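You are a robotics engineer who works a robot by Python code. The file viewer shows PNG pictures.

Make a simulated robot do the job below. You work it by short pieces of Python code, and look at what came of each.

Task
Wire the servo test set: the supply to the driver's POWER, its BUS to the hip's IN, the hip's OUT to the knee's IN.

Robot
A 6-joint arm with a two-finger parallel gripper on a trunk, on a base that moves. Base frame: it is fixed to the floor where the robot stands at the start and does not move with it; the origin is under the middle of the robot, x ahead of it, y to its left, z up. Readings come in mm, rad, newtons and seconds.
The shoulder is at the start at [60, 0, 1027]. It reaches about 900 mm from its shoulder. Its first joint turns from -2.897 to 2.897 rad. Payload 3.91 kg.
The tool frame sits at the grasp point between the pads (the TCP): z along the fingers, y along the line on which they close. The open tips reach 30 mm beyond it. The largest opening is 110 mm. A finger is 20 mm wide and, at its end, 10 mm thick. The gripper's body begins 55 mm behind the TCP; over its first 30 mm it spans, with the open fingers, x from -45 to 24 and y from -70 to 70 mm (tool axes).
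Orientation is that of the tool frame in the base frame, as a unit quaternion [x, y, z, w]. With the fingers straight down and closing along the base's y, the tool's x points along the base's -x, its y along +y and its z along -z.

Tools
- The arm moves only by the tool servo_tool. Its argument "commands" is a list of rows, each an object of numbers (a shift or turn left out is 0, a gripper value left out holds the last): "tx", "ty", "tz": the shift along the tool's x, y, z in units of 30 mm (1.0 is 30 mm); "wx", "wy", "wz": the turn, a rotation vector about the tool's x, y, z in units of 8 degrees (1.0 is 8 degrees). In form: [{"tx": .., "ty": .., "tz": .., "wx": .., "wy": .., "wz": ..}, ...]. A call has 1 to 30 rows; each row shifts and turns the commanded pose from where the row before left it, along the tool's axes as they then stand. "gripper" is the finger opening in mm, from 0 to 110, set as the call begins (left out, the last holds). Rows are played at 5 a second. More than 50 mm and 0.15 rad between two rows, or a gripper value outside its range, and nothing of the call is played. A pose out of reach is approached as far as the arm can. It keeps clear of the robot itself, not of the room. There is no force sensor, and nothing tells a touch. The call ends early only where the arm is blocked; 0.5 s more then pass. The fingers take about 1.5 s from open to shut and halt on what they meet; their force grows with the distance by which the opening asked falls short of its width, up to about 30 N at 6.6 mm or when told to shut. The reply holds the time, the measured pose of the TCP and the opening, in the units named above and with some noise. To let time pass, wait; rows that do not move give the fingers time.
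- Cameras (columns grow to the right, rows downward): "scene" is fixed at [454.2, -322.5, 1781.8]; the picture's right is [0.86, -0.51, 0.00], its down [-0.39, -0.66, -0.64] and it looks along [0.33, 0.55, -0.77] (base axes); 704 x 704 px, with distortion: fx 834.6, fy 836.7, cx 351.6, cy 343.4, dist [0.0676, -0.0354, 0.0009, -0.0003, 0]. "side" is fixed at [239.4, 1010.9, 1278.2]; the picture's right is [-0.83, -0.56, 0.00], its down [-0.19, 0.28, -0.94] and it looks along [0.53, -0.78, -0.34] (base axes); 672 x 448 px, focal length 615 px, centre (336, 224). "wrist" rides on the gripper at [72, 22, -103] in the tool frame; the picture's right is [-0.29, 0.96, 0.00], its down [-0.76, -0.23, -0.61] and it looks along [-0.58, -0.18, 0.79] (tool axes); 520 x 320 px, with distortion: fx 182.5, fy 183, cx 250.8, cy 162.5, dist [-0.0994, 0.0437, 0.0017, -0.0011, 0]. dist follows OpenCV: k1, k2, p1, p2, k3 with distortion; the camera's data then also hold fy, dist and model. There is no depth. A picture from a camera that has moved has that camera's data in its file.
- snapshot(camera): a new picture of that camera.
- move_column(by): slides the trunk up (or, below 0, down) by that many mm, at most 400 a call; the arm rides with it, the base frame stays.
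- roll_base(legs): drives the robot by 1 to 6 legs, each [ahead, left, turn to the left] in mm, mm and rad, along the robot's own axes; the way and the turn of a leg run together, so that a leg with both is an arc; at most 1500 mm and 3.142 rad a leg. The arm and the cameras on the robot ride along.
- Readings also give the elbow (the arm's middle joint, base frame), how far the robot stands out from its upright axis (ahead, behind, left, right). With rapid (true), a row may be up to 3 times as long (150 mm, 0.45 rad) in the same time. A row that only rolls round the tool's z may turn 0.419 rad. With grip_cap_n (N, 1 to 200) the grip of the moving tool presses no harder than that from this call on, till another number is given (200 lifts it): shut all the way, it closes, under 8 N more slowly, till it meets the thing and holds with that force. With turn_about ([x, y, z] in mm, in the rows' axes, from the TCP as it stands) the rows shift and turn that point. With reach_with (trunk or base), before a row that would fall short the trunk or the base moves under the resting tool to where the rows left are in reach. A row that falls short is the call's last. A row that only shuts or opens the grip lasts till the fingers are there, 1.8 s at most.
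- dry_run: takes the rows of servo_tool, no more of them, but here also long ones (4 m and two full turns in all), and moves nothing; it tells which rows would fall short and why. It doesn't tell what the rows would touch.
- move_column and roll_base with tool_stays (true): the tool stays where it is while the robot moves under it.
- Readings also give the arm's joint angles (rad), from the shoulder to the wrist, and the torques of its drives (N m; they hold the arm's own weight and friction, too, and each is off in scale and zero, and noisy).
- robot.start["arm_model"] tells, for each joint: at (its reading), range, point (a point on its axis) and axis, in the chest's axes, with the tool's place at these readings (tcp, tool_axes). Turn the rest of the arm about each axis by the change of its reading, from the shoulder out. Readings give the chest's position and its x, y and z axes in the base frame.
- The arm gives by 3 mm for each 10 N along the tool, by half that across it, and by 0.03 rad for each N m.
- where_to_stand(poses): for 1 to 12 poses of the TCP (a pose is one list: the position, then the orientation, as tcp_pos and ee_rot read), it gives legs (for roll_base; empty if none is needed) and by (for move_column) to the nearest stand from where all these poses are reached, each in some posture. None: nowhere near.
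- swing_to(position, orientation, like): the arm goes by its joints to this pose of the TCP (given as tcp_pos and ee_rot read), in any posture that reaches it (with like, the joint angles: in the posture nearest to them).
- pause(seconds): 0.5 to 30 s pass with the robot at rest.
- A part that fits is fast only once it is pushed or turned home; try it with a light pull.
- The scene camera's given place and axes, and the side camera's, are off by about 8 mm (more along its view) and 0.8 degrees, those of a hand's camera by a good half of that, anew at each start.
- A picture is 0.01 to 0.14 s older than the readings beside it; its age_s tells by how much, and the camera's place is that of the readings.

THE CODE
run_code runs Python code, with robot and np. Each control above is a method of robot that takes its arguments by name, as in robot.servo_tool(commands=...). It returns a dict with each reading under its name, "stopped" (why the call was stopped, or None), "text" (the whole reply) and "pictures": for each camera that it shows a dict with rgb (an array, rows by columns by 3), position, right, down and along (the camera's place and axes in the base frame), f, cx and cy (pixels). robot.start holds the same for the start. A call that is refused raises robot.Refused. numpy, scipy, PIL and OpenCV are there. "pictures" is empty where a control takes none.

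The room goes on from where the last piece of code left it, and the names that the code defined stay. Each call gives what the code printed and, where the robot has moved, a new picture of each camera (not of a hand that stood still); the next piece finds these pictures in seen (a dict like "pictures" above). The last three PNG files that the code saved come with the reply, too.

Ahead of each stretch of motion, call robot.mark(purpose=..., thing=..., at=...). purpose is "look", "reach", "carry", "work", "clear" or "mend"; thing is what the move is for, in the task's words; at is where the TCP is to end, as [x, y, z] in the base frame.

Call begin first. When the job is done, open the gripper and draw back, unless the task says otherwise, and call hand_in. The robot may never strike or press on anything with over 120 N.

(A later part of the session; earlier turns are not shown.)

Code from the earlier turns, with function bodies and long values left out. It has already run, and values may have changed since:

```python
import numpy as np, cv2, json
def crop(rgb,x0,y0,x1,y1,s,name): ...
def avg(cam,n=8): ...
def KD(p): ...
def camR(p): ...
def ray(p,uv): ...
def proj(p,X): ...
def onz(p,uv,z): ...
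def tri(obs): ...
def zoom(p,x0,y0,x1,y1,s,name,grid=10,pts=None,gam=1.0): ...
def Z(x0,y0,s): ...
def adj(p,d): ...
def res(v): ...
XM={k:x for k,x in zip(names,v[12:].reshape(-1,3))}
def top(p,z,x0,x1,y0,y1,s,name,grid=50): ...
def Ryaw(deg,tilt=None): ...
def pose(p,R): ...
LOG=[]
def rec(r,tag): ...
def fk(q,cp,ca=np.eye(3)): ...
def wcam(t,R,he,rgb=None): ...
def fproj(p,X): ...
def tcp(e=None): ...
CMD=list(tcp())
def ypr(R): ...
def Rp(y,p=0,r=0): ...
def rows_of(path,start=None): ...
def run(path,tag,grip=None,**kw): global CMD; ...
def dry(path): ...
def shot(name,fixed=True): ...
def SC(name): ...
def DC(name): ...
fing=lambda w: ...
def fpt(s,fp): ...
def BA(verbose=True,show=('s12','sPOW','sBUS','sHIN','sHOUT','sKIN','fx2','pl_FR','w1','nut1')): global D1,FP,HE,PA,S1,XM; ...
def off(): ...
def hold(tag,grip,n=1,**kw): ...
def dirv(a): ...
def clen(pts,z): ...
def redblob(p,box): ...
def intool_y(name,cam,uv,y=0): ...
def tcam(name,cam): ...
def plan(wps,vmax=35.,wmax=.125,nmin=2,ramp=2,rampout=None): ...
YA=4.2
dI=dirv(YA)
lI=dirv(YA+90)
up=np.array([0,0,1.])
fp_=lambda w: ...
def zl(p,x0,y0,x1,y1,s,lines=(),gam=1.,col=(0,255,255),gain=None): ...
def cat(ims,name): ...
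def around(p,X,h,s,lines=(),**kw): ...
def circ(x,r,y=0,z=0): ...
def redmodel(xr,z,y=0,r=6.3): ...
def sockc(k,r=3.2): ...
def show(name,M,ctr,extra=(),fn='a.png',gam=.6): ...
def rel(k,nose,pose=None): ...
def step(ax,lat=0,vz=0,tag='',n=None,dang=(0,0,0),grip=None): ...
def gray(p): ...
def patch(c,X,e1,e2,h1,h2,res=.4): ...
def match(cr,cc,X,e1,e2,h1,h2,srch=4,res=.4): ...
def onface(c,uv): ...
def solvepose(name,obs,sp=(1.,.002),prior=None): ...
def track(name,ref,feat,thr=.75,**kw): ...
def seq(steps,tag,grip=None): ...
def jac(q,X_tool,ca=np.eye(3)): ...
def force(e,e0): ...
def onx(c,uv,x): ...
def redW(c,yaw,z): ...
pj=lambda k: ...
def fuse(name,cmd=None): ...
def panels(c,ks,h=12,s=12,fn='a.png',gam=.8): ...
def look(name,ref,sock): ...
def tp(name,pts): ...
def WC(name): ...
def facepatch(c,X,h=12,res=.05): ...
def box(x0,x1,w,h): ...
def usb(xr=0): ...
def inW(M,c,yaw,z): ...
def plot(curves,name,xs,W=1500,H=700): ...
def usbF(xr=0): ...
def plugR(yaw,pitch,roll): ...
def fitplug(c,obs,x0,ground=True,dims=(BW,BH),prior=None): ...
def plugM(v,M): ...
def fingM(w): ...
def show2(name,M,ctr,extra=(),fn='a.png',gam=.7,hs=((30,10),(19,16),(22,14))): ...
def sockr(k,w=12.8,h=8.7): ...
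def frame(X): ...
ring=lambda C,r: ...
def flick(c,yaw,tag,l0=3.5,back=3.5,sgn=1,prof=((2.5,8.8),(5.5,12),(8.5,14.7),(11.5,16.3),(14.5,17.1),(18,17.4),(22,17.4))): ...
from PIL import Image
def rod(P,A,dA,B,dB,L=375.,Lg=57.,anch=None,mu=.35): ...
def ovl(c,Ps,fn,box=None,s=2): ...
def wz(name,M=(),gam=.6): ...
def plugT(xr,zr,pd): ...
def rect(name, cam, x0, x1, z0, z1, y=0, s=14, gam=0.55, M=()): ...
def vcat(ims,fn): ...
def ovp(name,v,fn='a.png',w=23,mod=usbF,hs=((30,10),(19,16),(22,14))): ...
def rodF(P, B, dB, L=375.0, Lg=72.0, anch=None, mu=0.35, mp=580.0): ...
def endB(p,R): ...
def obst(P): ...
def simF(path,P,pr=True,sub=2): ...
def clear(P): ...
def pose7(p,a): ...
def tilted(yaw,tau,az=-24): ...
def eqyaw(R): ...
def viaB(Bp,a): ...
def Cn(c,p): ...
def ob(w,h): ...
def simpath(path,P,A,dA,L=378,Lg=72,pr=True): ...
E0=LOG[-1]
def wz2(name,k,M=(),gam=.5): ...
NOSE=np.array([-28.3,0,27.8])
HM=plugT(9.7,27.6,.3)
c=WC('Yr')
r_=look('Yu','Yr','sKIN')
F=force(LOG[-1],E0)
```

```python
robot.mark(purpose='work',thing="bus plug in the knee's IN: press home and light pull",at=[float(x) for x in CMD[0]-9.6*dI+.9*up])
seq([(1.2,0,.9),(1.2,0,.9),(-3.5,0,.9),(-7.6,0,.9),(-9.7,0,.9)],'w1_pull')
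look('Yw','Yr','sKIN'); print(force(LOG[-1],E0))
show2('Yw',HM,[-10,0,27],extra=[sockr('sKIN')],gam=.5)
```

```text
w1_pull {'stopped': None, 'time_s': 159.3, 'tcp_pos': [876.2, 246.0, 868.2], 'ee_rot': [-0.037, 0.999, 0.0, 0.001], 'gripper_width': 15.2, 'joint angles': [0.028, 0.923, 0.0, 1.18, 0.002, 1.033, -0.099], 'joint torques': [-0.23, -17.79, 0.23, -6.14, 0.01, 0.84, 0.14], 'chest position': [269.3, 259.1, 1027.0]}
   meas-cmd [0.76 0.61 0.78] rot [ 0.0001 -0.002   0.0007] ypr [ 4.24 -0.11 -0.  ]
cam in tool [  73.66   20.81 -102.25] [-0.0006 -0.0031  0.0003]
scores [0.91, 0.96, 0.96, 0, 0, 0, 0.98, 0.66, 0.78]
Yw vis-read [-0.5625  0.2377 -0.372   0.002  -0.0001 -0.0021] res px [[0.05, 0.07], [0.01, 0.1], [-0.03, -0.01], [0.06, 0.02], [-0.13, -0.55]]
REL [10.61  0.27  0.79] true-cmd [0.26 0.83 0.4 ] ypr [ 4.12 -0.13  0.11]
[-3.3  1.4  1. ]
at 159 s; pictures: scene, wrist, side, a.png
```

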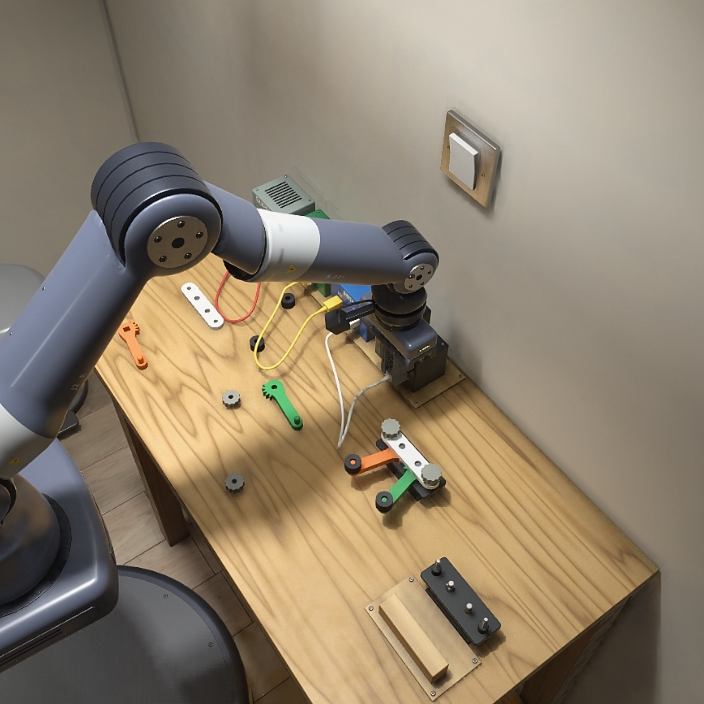

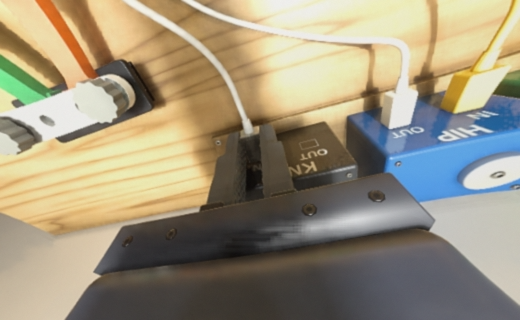

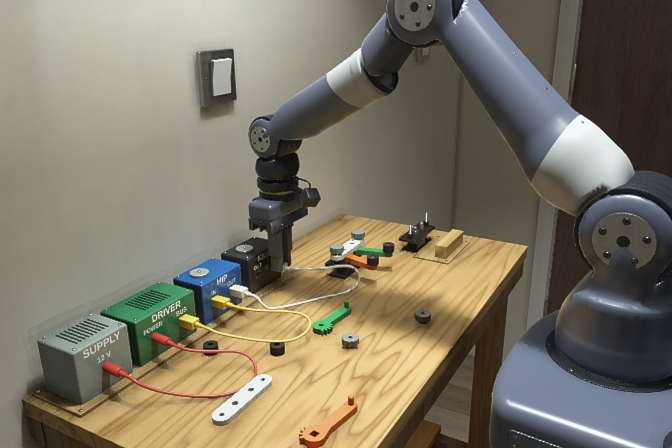

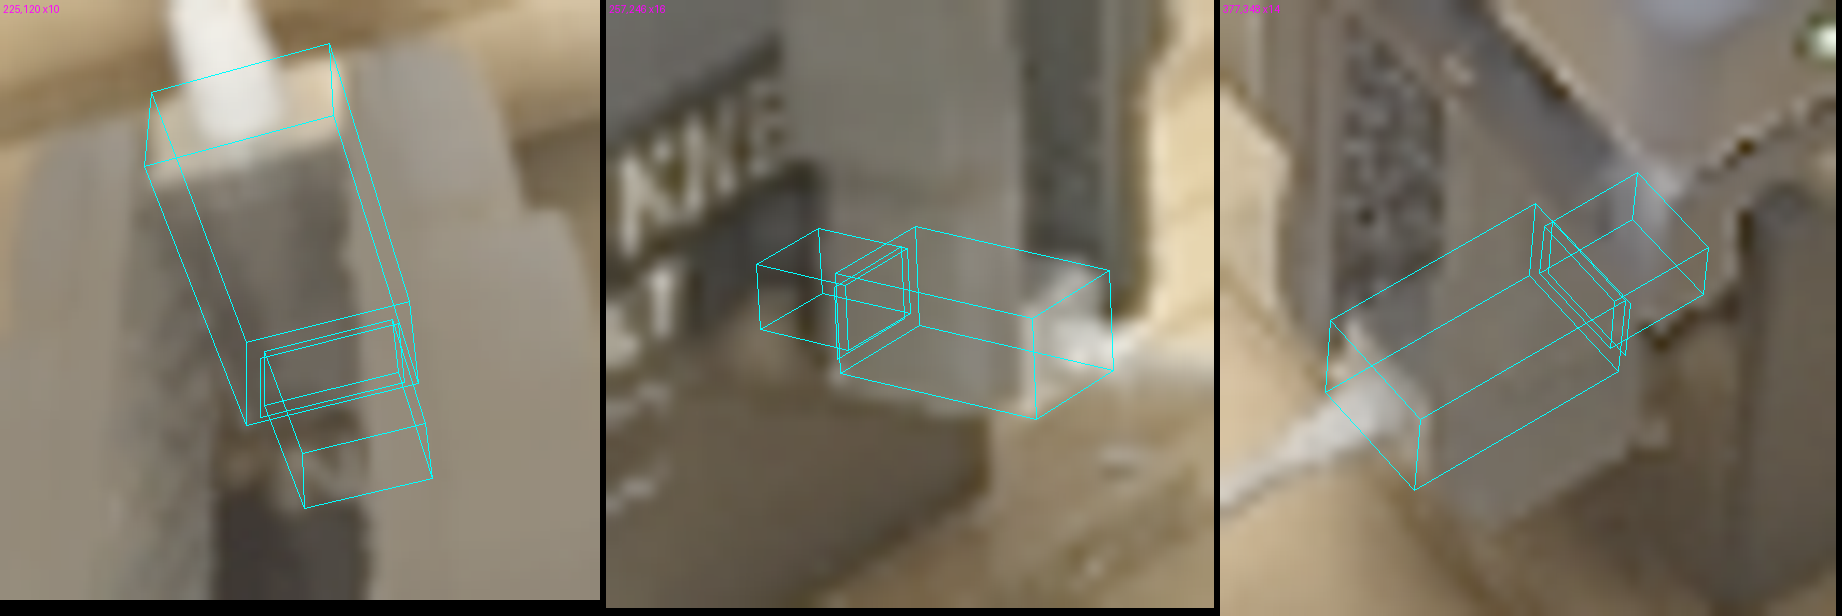

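```python
seq([(-1.0,0,0)],'w1_pull2'); look('Yx','Yr','sKIN'); print(force(LOG[-1],E0))
# same-view comparison of the seated plugs: body against the box face
def seat(name,k): 
    M=[XM[k]+np.c_[-m[:,0],m[:,1],m[:,2]]@np.array([dI,lI,up]) for m in usbF(26.5)[:6]]; return around(WC(name),XM[k]-12*dI,26,11,M,gam=.55)
cat([seat('Xt','sHIN'),seat('Yn','sHOUT'),seat('Yx','sKIN')],'a.png')
```

```text
w1_pull2 {'stopped': None, 'time_s': 159.7, 'tcp_pos': [876.1, 246.0, 868.1], 'ee_rot': [-0.036, 0.999, 0.0, 0.004], 'gripper_width': 15.2, 'joint angles': [0.028, 0.92, 0.0, 1.185, 0.0, 1.028, -0.098], 'joint torques': [1.12, -18.21, 0.39, -4.38, 0.01, 2.29, 0.06], 'chest position': [269.6, 259.0, 1027.0]}
   meas-cmd [1.65 0.68 0.68] rot [ 0.0003 -0.008  -0.0013] ypr [ 4.13 -0.46 -0.02]
cam in tool [  72.7    21.52 -104.79] [-0.0001  0.0023 -0.0007]
scores [0.91, 0.96, 0.98, 0, 0, 0, 0.97, 0.66, 0.78]
Yx vis-read [-0.5954  0.2783 -0.333   0.0013  0.0002 -0.001 ] res px [[0.05, 0.02], [-0.0, 0.08], [-0.02, 0.01], [0.05, 0.05], [-0.09, -0.59]]
REL [10.64  0.27  0.89] true-cmd [1.13 0.88 0.34] ypr [ 4.07 -0.45  0.06]
[-9.9  0.8  4. ]
at 160 s; pictures: scene, wrist, side, a.png
```

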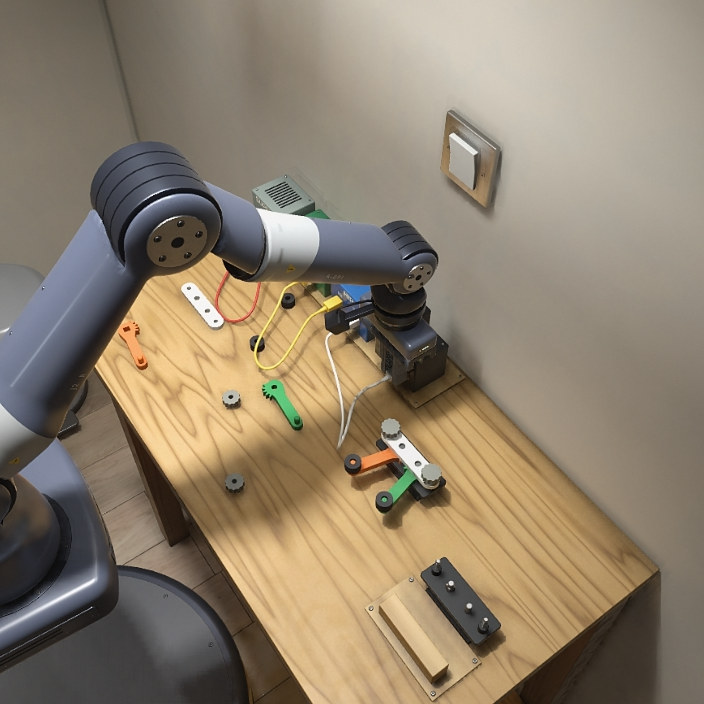

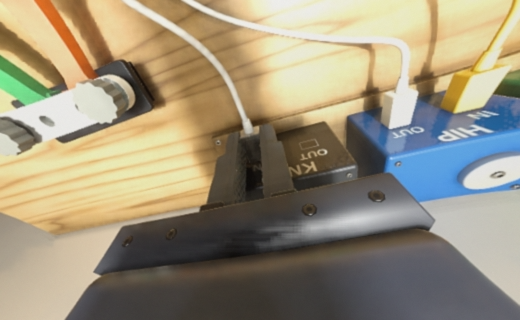

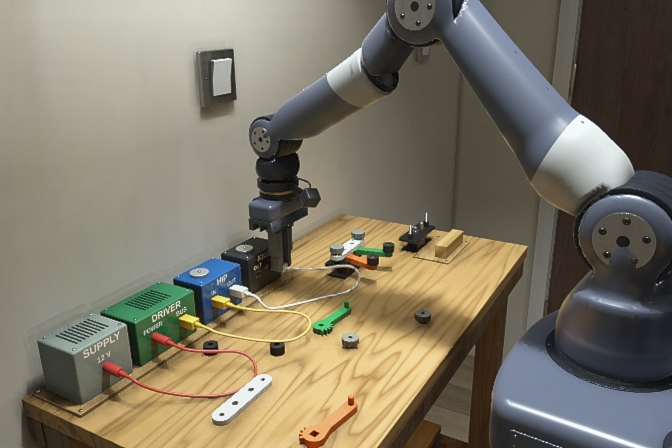

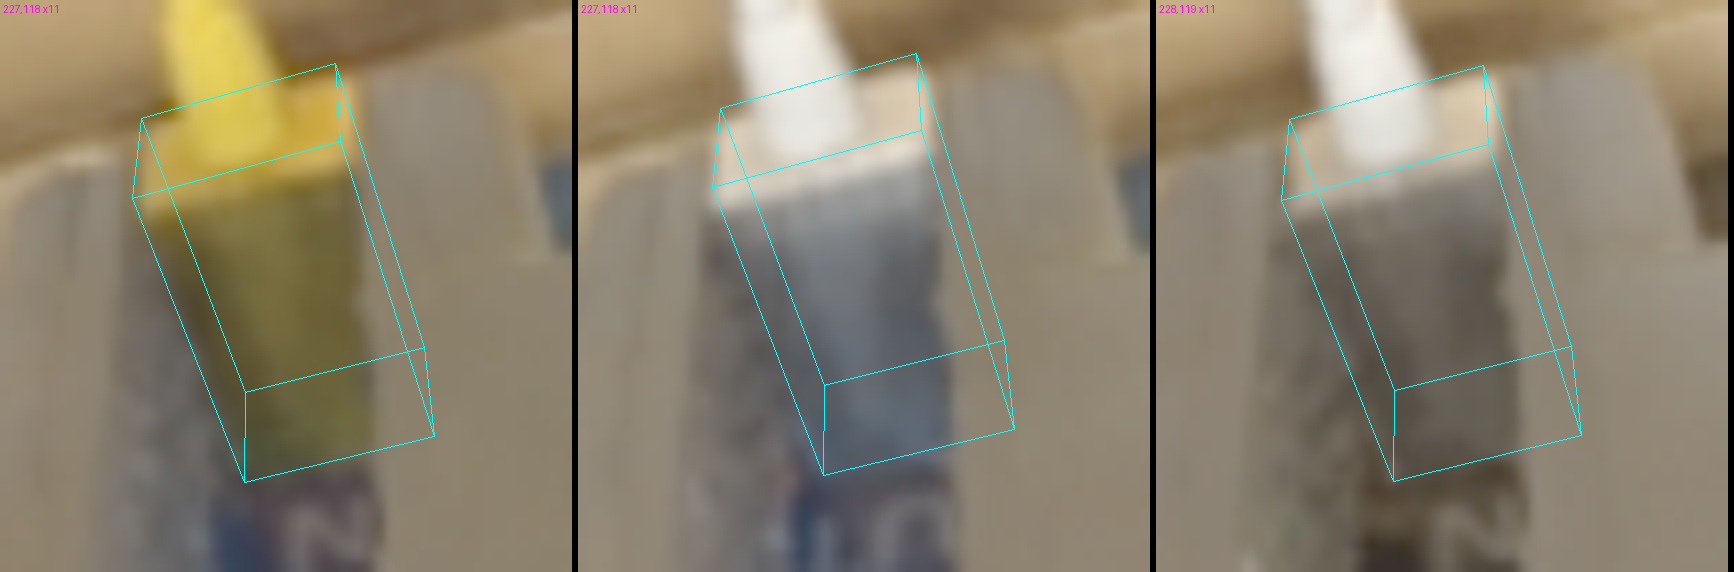

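```python
p=CMD[0].copy(); end=np.array([730,215,1060.])
path=plan([(p+[-1,0,30],YA),((850,240,965),3),(end,0)],vmax=42,rampout=3); dry(path)
robot.mark(purpose='clear',thing="bus plug in the knee's IN",at=[float(x) for x in end])
hold('relW1',60)
r=run(path,'away'); shot('Yz'); fuse('Yz',CMD)
zl(DC('Yz'),20,215,420,448,4).save('a.png'); zl(SC('Yz'),110,160,500,530,4).save('b.png')
Image.fromarray(WC('Yz')['rgb']).resize((1560,960),Image.LANCZOS).save('c.png')
```

```text
9 every row is in reach
relW1 {'stopped': None, 'time_s': 160.7, 'tcp_pos': [872.9, 247.2, 867.2], 'ee_rot': [-0.036, 0.999, -0.002, -0.002], 'gripper_width': 59.6, 'joint angles': [0.026, 0.92, 0.0, 1.187, -0.003, 1.037, -0.093], 'joint torques': [0.93, -17.58, 0.24, -8.18, -0.04, 0.23, 0.1], 'chest position': [268.8, 259.1, 1027.0]}
   meas-cmd [-1.55  1.88 -0.22] ypr [ 4.13  0.24 -0.22]
away {'stopped': None, 'time_s': 163.1, 'tcp_pos': [728.1, 217.0, 1060.3], 'ee_rot': [0.001, 1.0, 0.001, -0.001], 'gripper_width': 59.6, 'joint angles': [0.112, 0.319, 0.0, 1.515, 0.003, 1.307, -0.106], 'joint torques': [0.72, -10.33, 0.29, -9.61, -0.18, 0.3, 0.14], 'chest position': [267.1, 259.0, 1026.2]}
   meas-cmd [-1.9  2.   0.3] rot [ 0.002  0.002 -0.002] ypr [-0.11  0.11  0.11]
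cam in tool [  72.85   21.06 -102.31] [ 0.0003 -0.0024  0.0006]
at 163 s; pictures: scene, wrist, side, a.png, b.png, c.png
```

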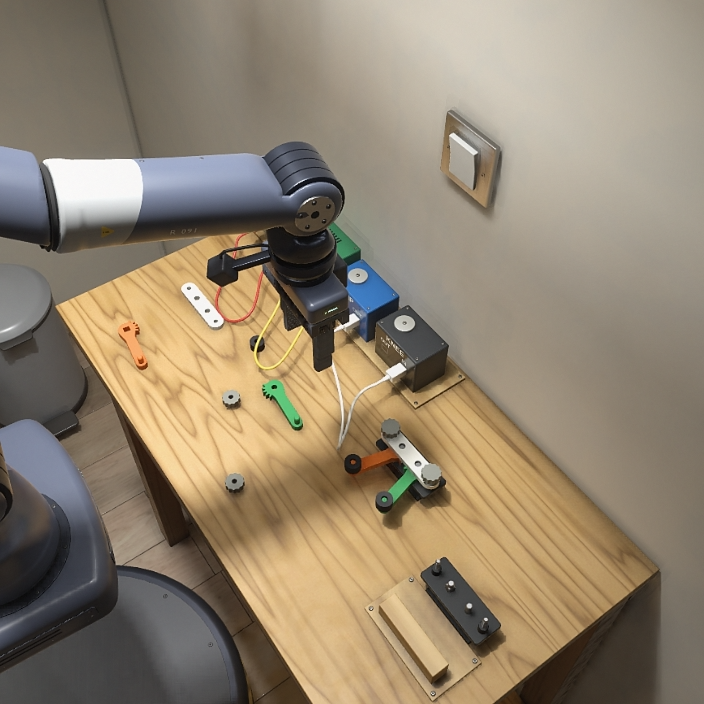

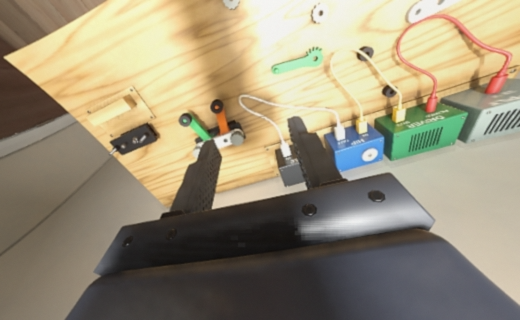

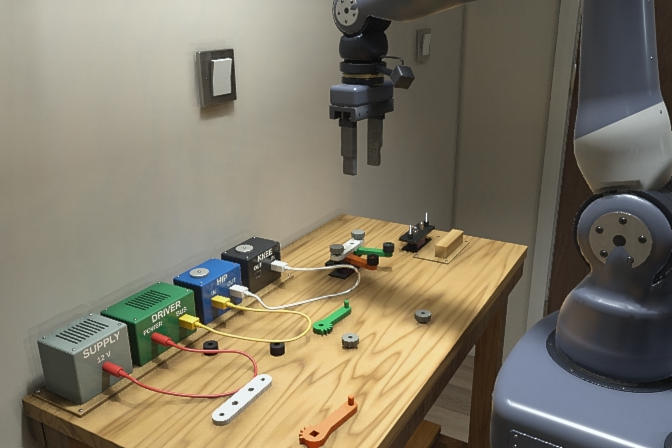

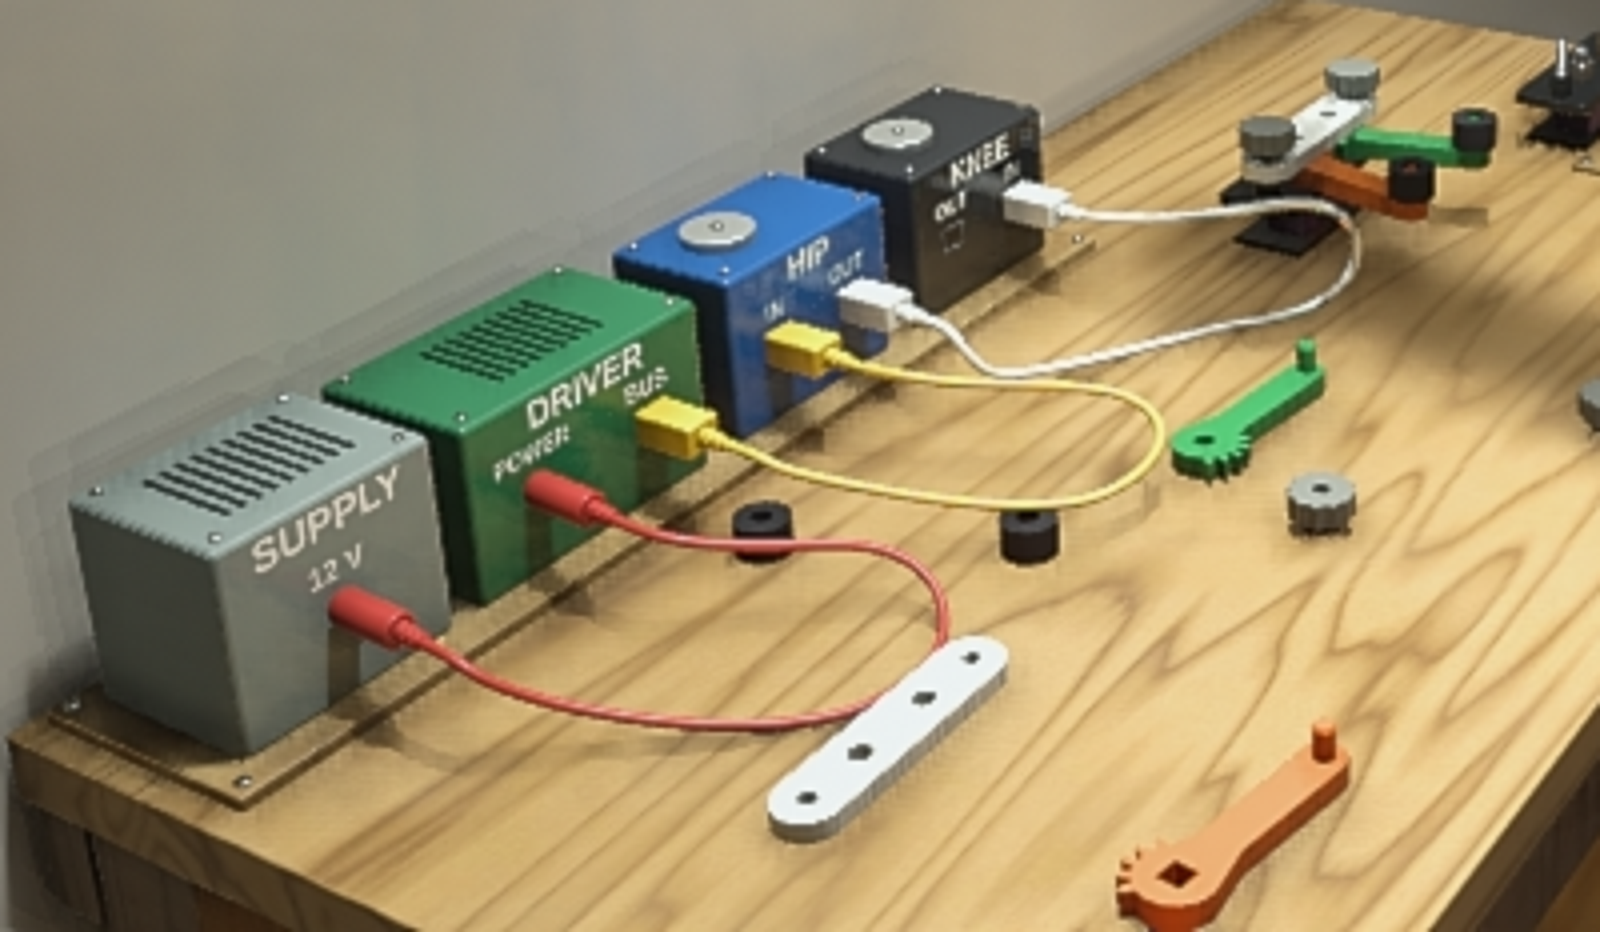

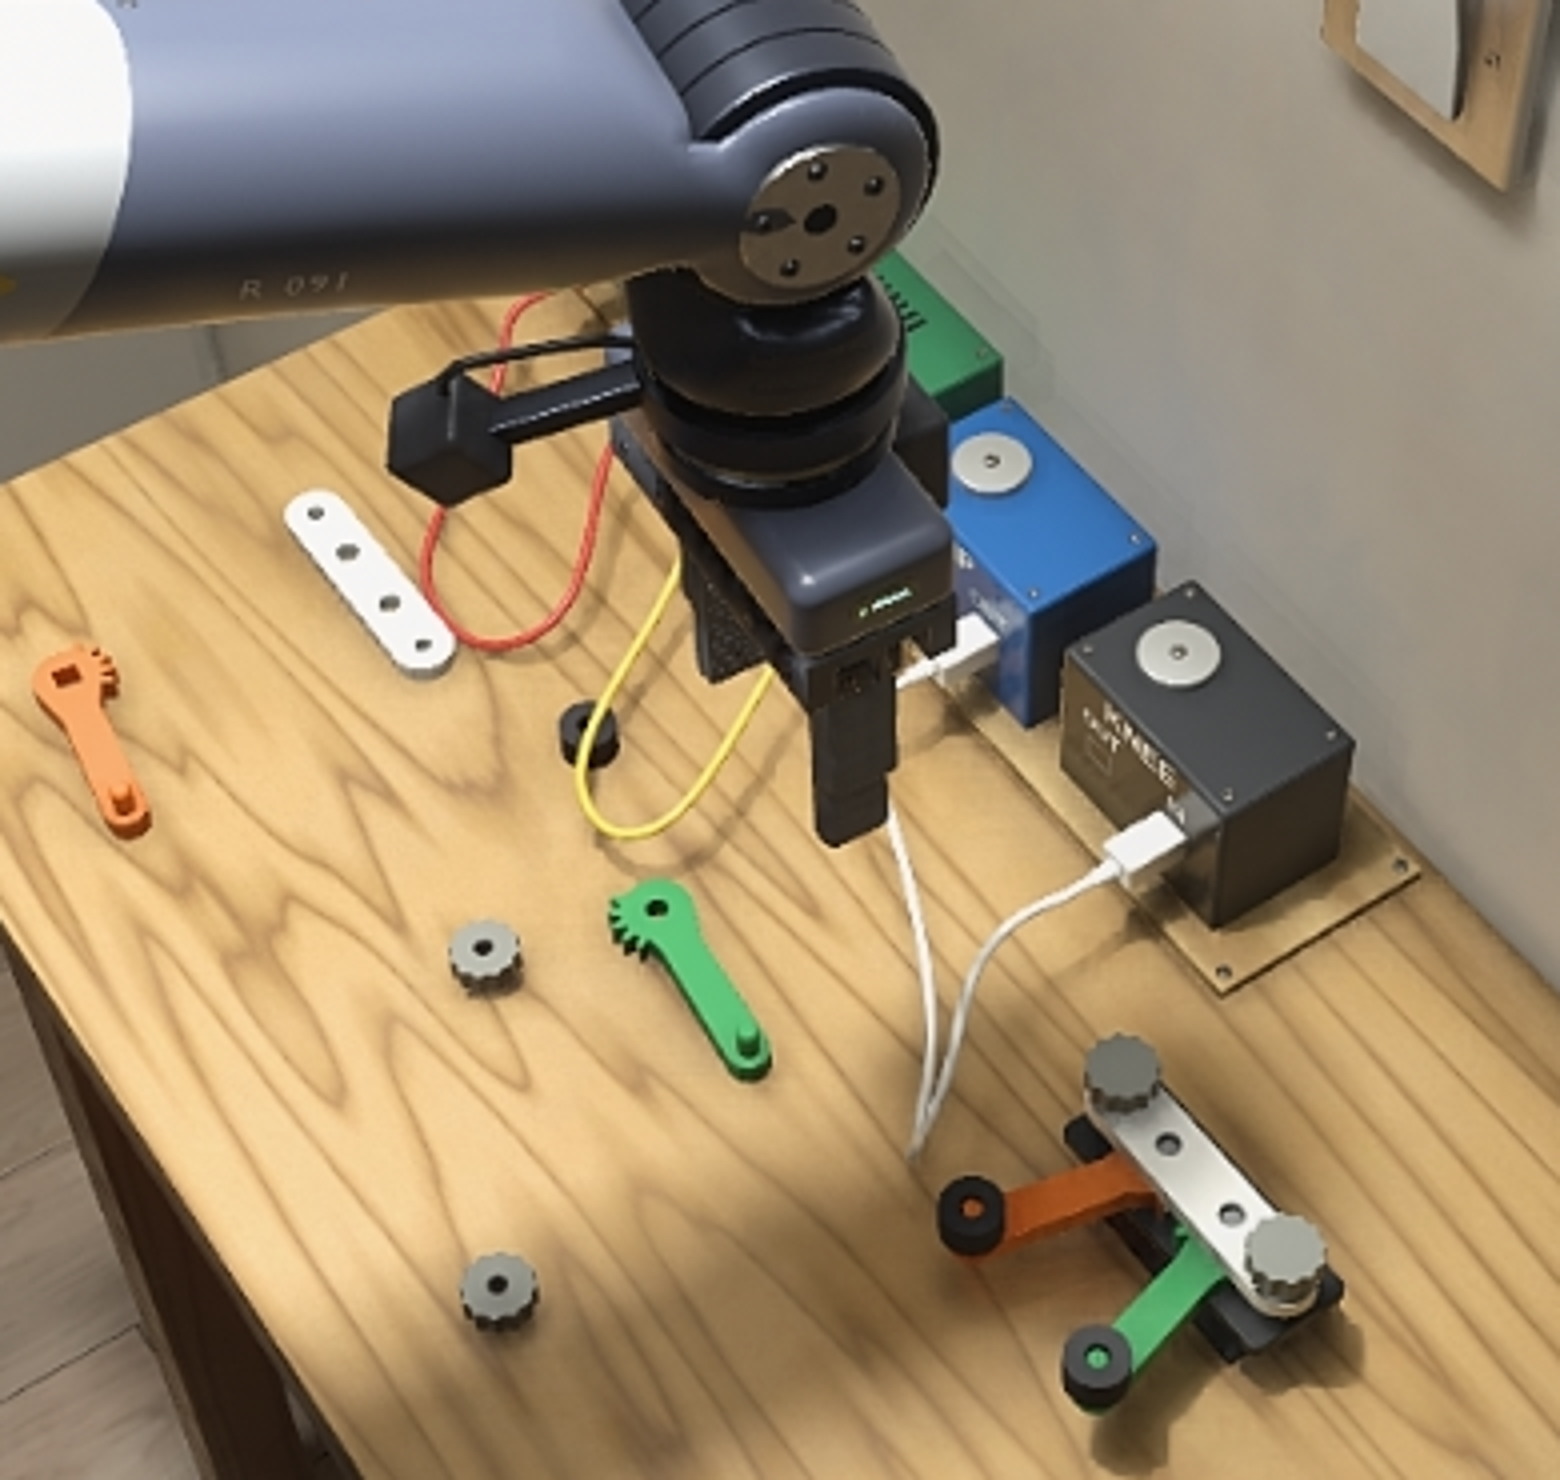

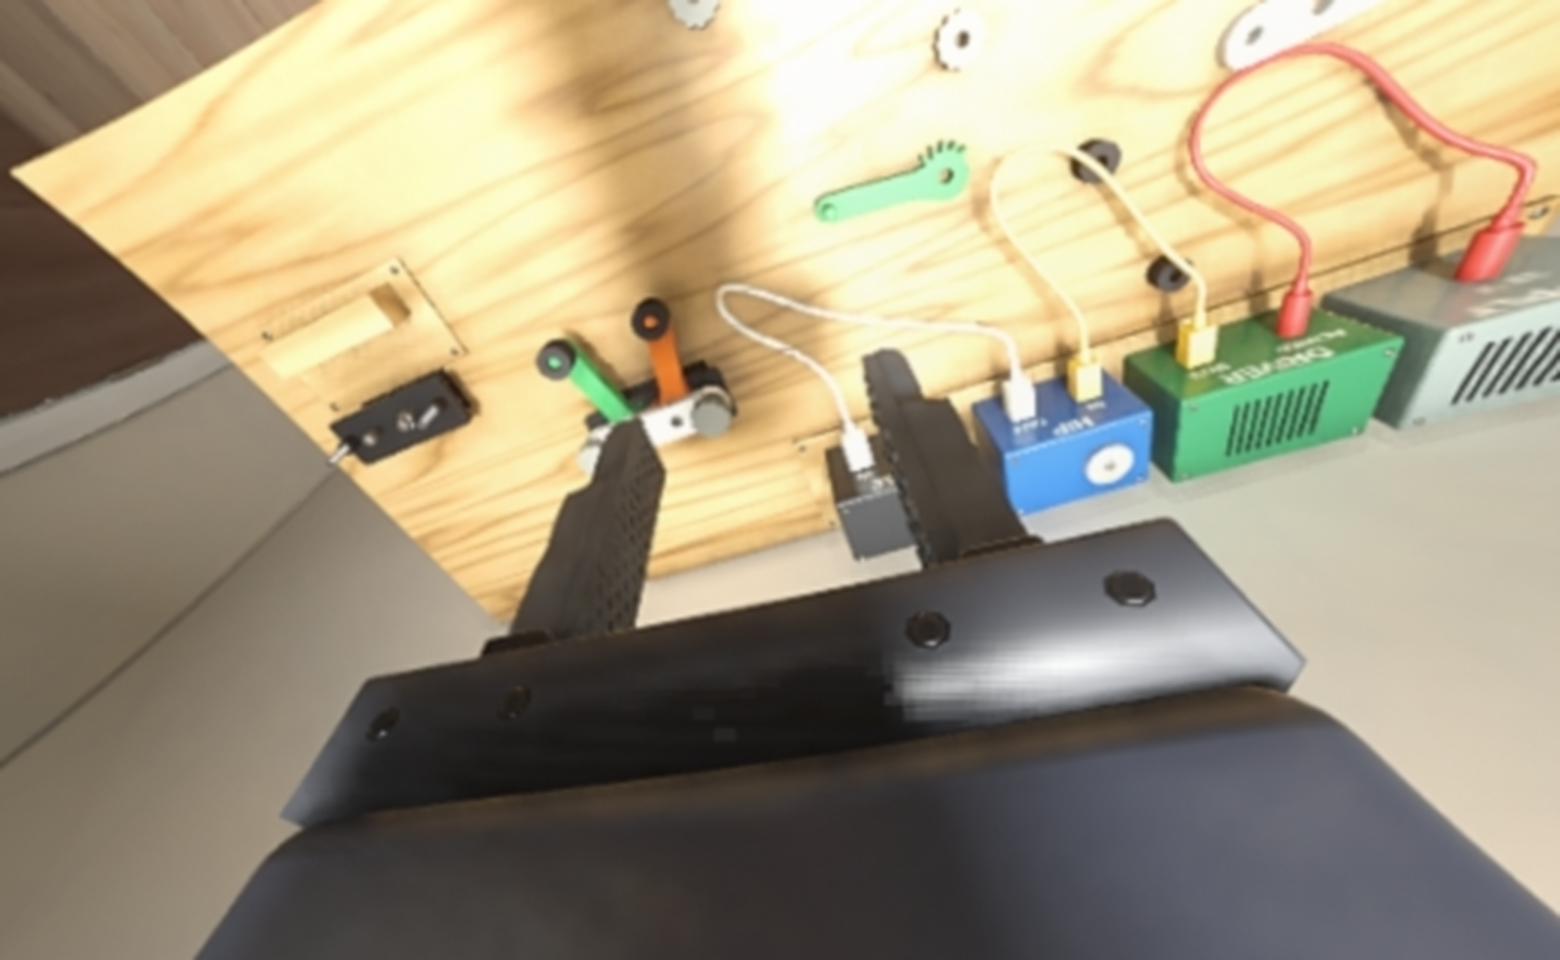

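```python
D=DC('Yz'); ims=[]
for k in('s12','sPOW','sBUS','sHIN','sHOUT','sKIN'):
    M=[XM[k]+np.c_[-m[:,0],m[:,1],m[:,2]]@np.array([dI,lI,up]) for m in box(26,0,15,12)] if k[1] in 'BHK' else []
    ims.append(around(D,XM[k]-12*dI,19,8,M,gam=.8))
cat(ims,'a.png')
s0=robot.start['pictures']['side']['rgb'].astype(float); s1=np.asarray(D['rgb'],float)
Image.fromarray(np.clip(.5*s0+.5*s1,0,255).astype('u1')[190:448,0:540]).resize((1620,774),Image.LANCZOS).save('b.png')
S=SC('Yz'); zs=Z(110,160,4)
for k,p in[('w1',(315,513)),('w4',(423,645)),('grnH',(657,908)),('nut1',(483,947)),('nut2',(497,1284)),('orgH',(65,675))]: print(k,(onz(S,zs(*p),XM[k][2])-XM[k]).round(1))
```

```text
w1 [-0.7  2.1  0. ]
w4 [-7.9  0.6  0. ]
grnH [-1.8  6.8  0. ]
nut1 [-0.2  0.4  0. ]
nut2 [-0.2  0.2  0. ]
orgH [-0.3  0.4  0. ]
at 163 s; pictures: a.png, b.png
```

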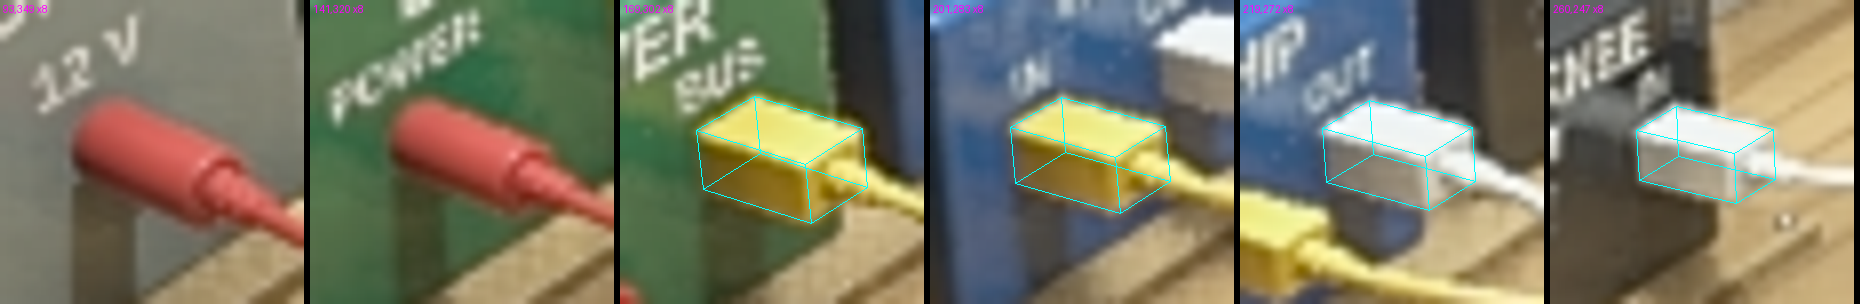

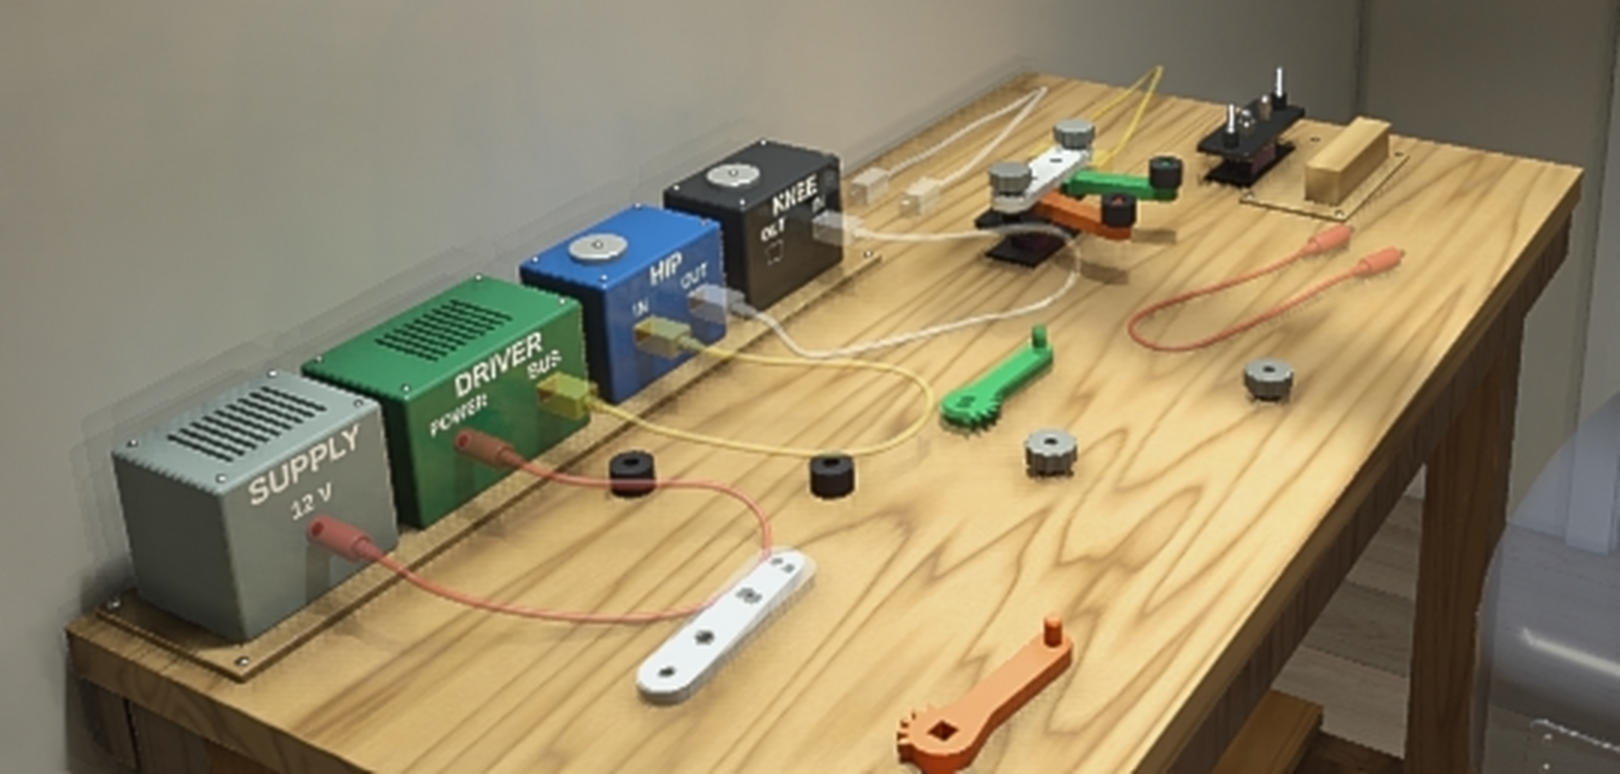

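Request:
hand_in()

```text
Handed in.
```

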